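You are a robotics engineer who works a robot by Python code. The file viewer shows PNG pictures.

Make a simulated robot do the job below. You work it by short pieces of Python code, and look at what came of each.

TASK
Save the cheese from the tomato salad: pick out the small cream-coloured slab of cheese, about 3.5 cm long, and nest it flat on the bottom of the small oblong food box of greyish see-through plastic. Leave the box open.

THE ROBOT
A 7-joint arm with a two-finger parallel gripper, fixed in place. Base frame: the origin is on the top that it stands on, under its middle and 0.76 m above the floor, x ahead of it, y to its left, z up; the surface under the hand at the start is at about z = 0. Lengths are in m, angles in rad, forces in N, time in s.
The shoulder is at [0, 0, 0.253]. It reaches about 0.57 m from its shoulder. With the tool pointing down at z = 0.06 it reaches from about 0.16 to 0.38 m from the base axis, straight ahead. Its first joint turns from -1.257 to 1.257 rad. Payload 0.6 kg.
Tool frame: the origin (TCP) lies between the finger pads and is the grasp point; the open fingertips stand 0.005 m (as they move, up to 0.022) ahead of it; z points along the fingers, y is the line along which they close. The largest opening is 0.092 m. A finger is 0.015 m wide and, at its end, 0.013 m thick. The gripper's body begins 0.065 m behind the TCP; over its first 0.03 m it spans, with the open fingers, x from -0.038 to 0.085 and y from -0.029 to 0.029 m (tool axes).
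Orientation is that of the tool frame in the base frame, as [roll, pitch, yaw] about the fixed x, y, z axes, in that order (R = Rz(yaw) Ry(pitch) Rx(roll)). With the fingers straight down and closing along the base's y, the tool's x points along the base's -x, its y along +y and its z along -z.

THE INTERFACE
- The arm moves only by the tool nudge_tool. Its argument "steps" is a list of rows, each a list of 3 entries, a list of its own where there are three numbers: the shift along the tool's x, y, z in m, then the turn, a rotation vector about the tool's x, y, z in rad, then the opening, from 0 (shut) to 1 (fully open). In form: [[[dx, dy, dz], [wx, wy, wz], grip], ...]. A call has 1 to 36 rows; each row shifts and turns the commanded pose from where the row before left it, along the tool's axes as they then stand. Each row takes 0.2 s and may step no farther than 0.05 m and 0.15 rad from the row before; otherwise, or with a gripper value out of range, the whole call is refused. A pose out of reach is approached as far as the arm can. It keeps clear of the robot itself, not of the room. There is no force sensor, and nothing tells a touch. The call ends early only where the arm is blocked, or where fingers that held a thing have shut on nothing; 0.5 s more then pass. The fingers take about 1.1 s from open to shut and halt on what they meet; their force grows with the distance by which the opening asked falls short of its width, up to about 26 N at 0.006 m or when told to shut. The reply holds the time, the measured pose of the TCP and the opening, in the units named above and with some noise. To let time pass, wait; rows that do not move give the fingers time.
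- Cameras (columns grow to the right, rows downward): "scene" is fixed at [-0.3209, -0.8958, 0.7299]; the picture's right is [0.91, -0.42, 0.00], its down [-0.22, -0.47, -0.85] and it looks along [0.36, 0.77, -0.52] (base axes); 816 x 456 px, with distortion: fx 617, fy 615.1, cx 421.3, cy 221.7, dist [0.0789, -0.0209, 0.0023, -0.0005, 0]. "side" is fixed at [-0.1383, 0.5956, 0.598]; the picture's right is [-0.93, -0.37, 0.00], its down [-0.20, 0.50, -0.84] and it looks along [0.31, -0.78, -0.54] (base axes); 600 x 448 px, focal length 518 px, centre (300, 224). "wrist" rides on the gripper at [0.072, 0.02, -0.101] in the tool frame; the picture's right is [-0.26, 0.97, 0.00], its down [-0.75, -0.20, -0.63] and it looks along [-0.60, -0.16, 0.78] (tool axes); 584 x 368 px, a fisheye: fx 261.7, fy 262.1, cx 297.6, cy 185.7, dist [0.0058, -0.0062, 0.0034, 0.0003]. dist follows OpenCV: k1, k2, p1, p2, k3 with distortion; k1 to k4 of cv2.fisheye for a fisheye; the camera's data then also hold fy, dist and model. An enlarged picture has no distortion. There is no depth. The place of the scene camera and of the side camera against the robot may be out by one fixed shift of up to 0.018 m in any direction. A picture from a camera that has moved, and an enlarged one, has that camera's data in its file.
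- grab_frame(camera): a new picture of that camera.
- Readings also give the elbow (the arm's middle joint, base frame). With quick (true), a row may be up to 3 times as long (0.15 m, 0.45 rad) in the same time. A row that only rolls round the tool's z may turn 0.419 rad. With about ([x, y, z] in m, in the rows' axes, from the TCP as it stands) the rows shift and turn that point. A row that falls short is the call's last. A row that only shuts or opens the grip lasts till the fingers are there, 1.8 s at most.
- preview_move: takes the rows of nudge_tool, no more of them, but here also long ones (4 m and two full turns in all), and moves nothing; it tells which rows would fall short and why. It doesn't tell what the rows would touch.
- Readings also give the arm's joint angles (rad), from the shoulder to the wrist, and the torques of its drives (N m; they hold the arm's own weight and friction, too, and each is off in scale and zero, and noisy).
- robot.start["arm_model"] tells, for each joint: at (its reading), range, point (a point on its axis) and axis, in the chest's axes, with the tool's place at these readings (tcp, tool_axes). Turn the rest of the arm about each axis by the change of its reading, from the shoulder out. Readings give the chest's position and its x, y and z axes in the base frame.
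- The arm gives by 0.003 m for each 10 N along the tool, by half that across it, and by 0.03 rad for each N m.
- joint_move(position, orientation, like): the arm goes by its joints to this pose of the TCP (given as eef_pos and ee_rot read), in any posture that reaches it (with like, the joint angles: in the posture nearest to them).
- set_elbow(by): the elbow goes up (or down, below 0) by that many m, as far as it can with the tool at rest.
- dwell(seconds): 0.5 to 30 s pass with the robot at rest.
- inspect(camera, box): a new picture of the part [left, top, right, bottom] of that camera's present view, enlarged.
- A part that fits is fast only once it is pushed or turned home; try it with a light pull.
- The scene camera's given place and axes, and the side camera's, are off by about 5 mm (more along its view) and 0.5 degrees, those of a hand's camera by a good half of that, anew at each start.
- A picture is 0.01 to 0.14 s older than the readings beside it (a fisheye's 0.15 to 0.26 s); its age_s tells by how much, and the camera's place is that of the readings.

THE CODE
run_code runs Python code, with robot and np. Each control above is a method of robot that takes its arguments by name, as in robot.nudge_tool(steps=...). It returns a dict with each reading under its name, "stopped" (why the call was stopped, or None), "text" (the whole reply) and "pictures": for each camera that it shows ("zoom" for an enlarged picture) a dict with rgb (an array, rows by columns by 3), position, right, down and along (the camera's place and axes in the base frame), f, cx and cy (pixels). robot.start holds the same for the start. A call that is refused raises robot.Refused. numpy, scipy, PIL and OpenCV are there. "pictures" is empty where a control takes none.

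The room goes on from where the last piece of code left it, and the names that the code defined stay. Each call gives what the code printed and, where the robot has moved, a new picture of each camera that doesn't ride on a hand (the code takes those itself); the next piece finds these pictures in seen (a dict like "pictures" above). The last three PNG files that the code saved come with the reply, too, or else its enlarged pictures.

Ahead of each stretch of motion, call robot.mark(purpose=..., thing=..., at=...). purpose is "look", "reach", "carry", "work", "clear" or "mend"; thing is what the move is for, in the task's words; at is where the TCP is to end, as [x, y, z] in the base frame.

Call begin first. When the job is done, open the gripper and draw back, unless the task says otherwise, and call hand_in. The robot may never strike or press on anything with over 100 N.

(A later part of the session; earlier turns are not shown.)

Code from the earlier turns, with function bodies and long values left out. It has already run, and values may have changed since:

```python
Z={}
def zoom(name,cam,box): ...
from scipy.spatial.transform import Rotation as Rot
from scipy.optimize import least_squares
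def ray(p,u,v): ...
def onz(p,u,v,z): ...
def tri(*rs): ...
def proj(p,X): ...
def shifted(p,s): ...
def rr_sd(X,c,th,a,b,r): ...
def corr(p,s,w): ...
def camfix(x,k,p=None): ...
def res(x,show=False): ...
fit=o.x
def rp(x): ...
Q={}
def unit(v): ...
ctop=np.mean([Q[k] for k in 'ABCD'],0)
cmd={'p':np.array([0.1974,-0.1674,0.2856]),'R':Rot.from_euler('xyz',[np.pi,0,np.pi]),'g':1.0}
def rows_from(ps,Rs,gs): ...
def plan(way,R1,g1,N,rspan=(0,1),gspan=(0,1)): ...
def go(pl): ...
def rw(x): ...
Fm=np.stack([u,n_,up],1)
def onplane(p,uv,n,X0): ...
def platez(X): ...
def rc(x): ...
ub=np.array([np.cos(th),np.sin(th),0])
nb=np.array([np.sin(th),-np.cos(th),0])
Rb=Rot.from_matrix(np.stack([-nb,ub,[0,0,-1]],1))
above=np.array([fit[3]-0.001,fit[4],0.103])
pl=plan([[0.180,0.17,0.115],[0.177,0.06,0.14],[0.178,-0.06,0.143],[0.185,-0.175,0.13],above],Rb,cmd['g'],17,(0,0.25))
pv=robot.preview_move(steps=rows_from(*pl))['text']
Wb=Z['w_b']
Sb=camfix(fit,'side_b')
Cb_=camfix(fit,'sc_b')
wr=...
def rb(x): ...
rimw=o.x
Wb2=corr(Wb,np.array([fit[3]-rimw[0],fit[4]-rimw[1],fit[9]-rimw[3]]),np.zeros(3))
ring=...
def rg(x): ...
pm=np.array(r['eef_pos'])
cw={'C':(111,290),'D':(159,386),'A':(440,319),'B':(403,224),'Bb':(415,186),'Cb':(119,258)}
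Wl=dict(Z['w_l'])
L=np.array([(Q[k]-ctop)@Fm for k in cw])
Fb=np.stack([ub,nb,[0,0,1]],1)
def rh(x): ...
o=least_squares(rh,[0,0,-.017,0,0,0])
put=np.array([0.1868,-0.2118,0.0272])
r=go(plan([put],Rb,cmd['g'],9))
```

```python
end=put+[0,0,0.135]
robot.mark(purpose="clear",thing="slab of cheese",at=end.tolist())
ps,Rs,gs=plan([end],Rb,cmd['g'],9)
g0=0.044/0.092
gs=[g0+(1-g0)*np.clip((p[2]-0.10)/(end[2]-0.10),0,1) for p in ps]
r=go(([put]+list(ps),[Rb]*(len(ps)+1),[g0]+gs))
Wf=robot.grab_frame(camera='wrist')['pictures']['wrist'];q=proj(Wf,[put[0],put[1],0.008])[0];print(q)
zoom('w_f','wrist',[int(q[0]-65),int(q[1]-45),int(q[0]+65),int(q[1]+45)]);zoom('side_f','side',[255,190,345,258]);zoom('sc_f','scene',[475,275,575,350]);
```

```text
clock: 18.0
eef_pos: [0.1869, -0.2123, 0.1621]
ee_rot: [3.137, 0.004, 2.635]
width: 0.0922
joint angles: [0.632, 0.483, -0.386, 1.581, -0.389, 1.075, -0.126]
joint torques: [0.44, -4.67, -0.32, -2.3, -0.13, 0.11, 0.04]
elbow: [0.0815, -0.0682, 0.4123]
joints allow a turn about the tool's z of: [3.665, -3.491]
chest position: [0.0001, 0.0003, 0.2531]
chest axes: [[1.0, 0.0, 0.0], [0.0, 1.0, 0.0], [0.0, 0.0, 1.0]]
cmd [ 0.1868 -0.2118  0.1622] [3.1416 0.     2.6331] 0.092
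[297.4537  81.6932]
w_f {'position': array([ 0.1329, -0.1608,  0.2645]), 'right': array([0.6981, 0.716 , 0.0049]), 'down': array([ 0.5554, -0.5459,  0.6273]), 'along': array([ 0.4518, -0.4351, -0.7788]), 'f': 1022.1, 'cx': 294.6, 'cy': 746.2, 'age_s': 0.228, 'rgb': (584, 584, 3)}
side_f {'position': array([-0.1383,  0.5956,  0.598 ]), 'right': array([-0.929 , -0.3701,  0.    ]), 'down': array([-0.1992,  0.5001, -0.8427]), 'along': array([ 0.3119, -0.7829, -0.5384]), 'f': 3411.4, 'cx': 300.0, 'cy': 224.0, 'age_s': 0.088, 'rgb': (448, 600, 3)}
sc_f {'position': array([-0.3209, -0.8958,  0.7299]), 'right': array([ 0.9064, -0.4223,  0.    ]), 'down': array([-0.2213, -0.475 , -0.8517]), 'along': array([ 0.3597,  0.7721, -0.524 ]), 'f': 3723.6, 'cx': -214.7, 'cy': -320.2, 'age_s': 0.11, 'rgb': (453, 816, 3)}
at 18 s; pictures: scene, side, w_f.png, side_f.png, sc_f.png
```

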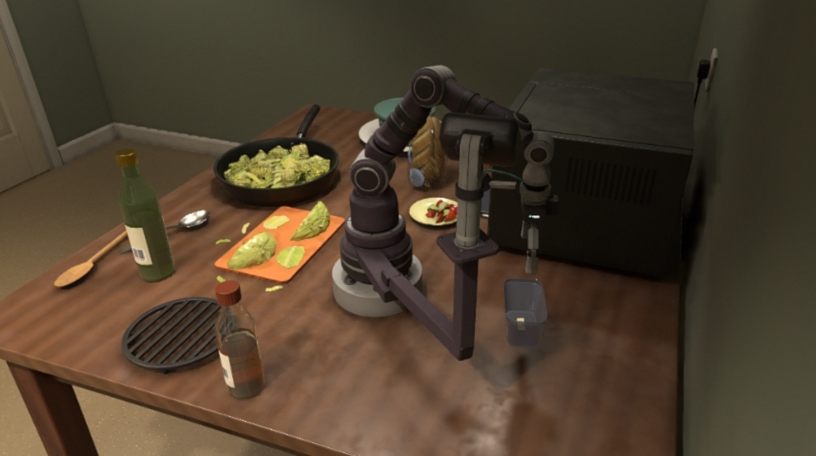

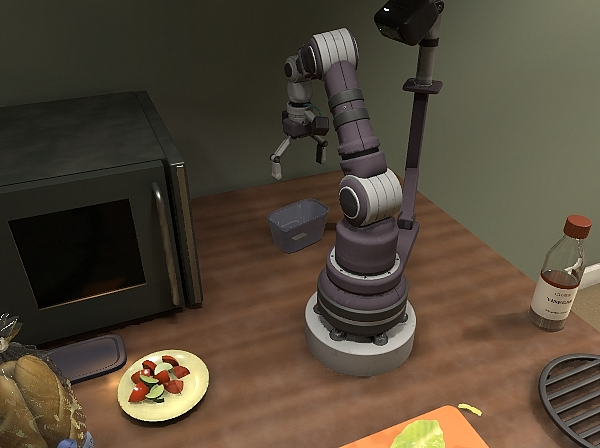

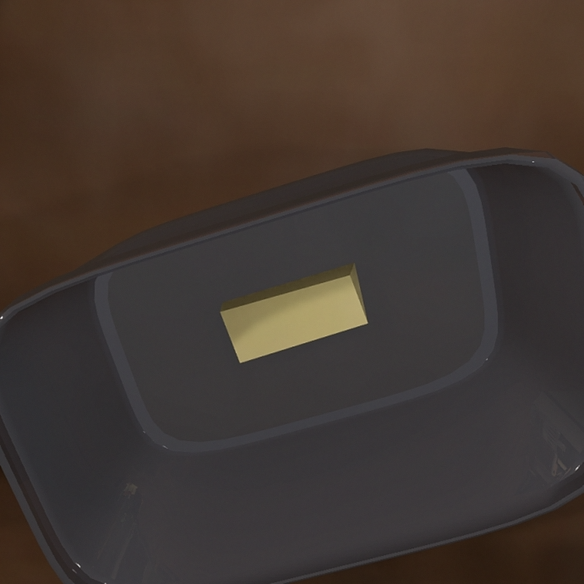

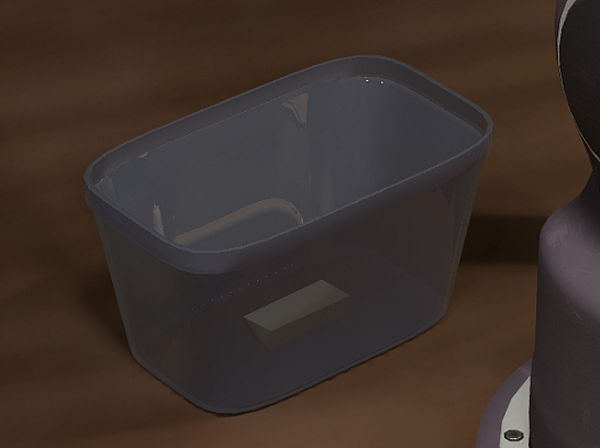

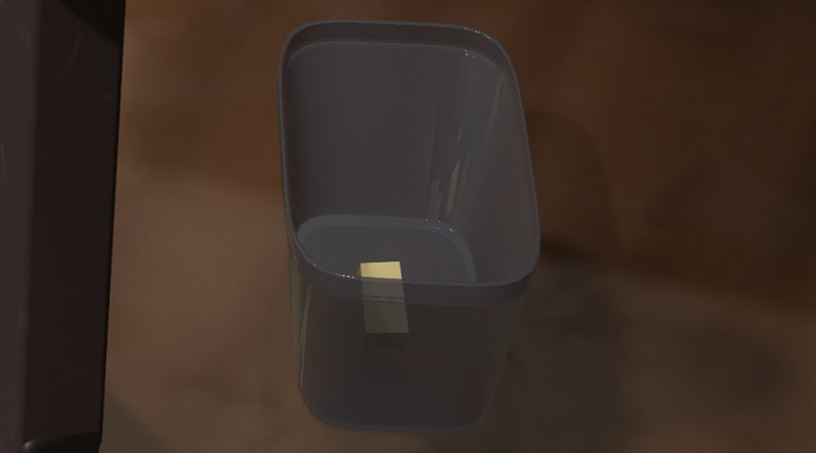

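```python
Sf,Cf=camfix(fit,'side_f'),camfix(fit,'sc_f')
for n,s_,c_ in(('A',(243,316),(400,261)),('B',(270,332),(360,263)),('C',(349,295),(364,333)),('D',(322,279),(408,332))):print(n,*tri(ray(Sf,*s_),ray(Cf,*c_)))
zoom('side_plate_end','side',[105,335,225,425]);
```

```text
A [ 0.1986 -0.1993  0.0104] [0.0002, 0.0002]
B [ 0.1878 -0.1948  0.0101] [0.0003, 0.0003]
C [ 0.1724 -0.2218  0.0103] [0.0006, 0.0006]
D [ 0.1836 -0.227   0.0105] [0.0003, 0.0003]
side_plate_end {'position': array([-0.1383,  0.5956,  0.598 ]), 'right': array([-0.929 , -0.3701,  0.    ]), 'down': array([-0.1992,  0.5001, -0.8427]), 'along': array([ 0.3119, -0.7829, -0.5384]), 'f': 2577.5, 'cx': 972.0, 'cy': -552.5, 'age_s': 0.088, 'rgb': (448, 600, 3)}
at 18 s; pictures: side_plate_end.png
```

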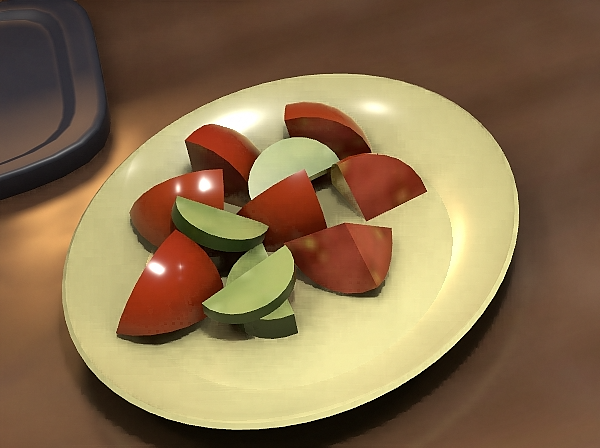

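Request:
hand_in()

```text
Handed in.
```

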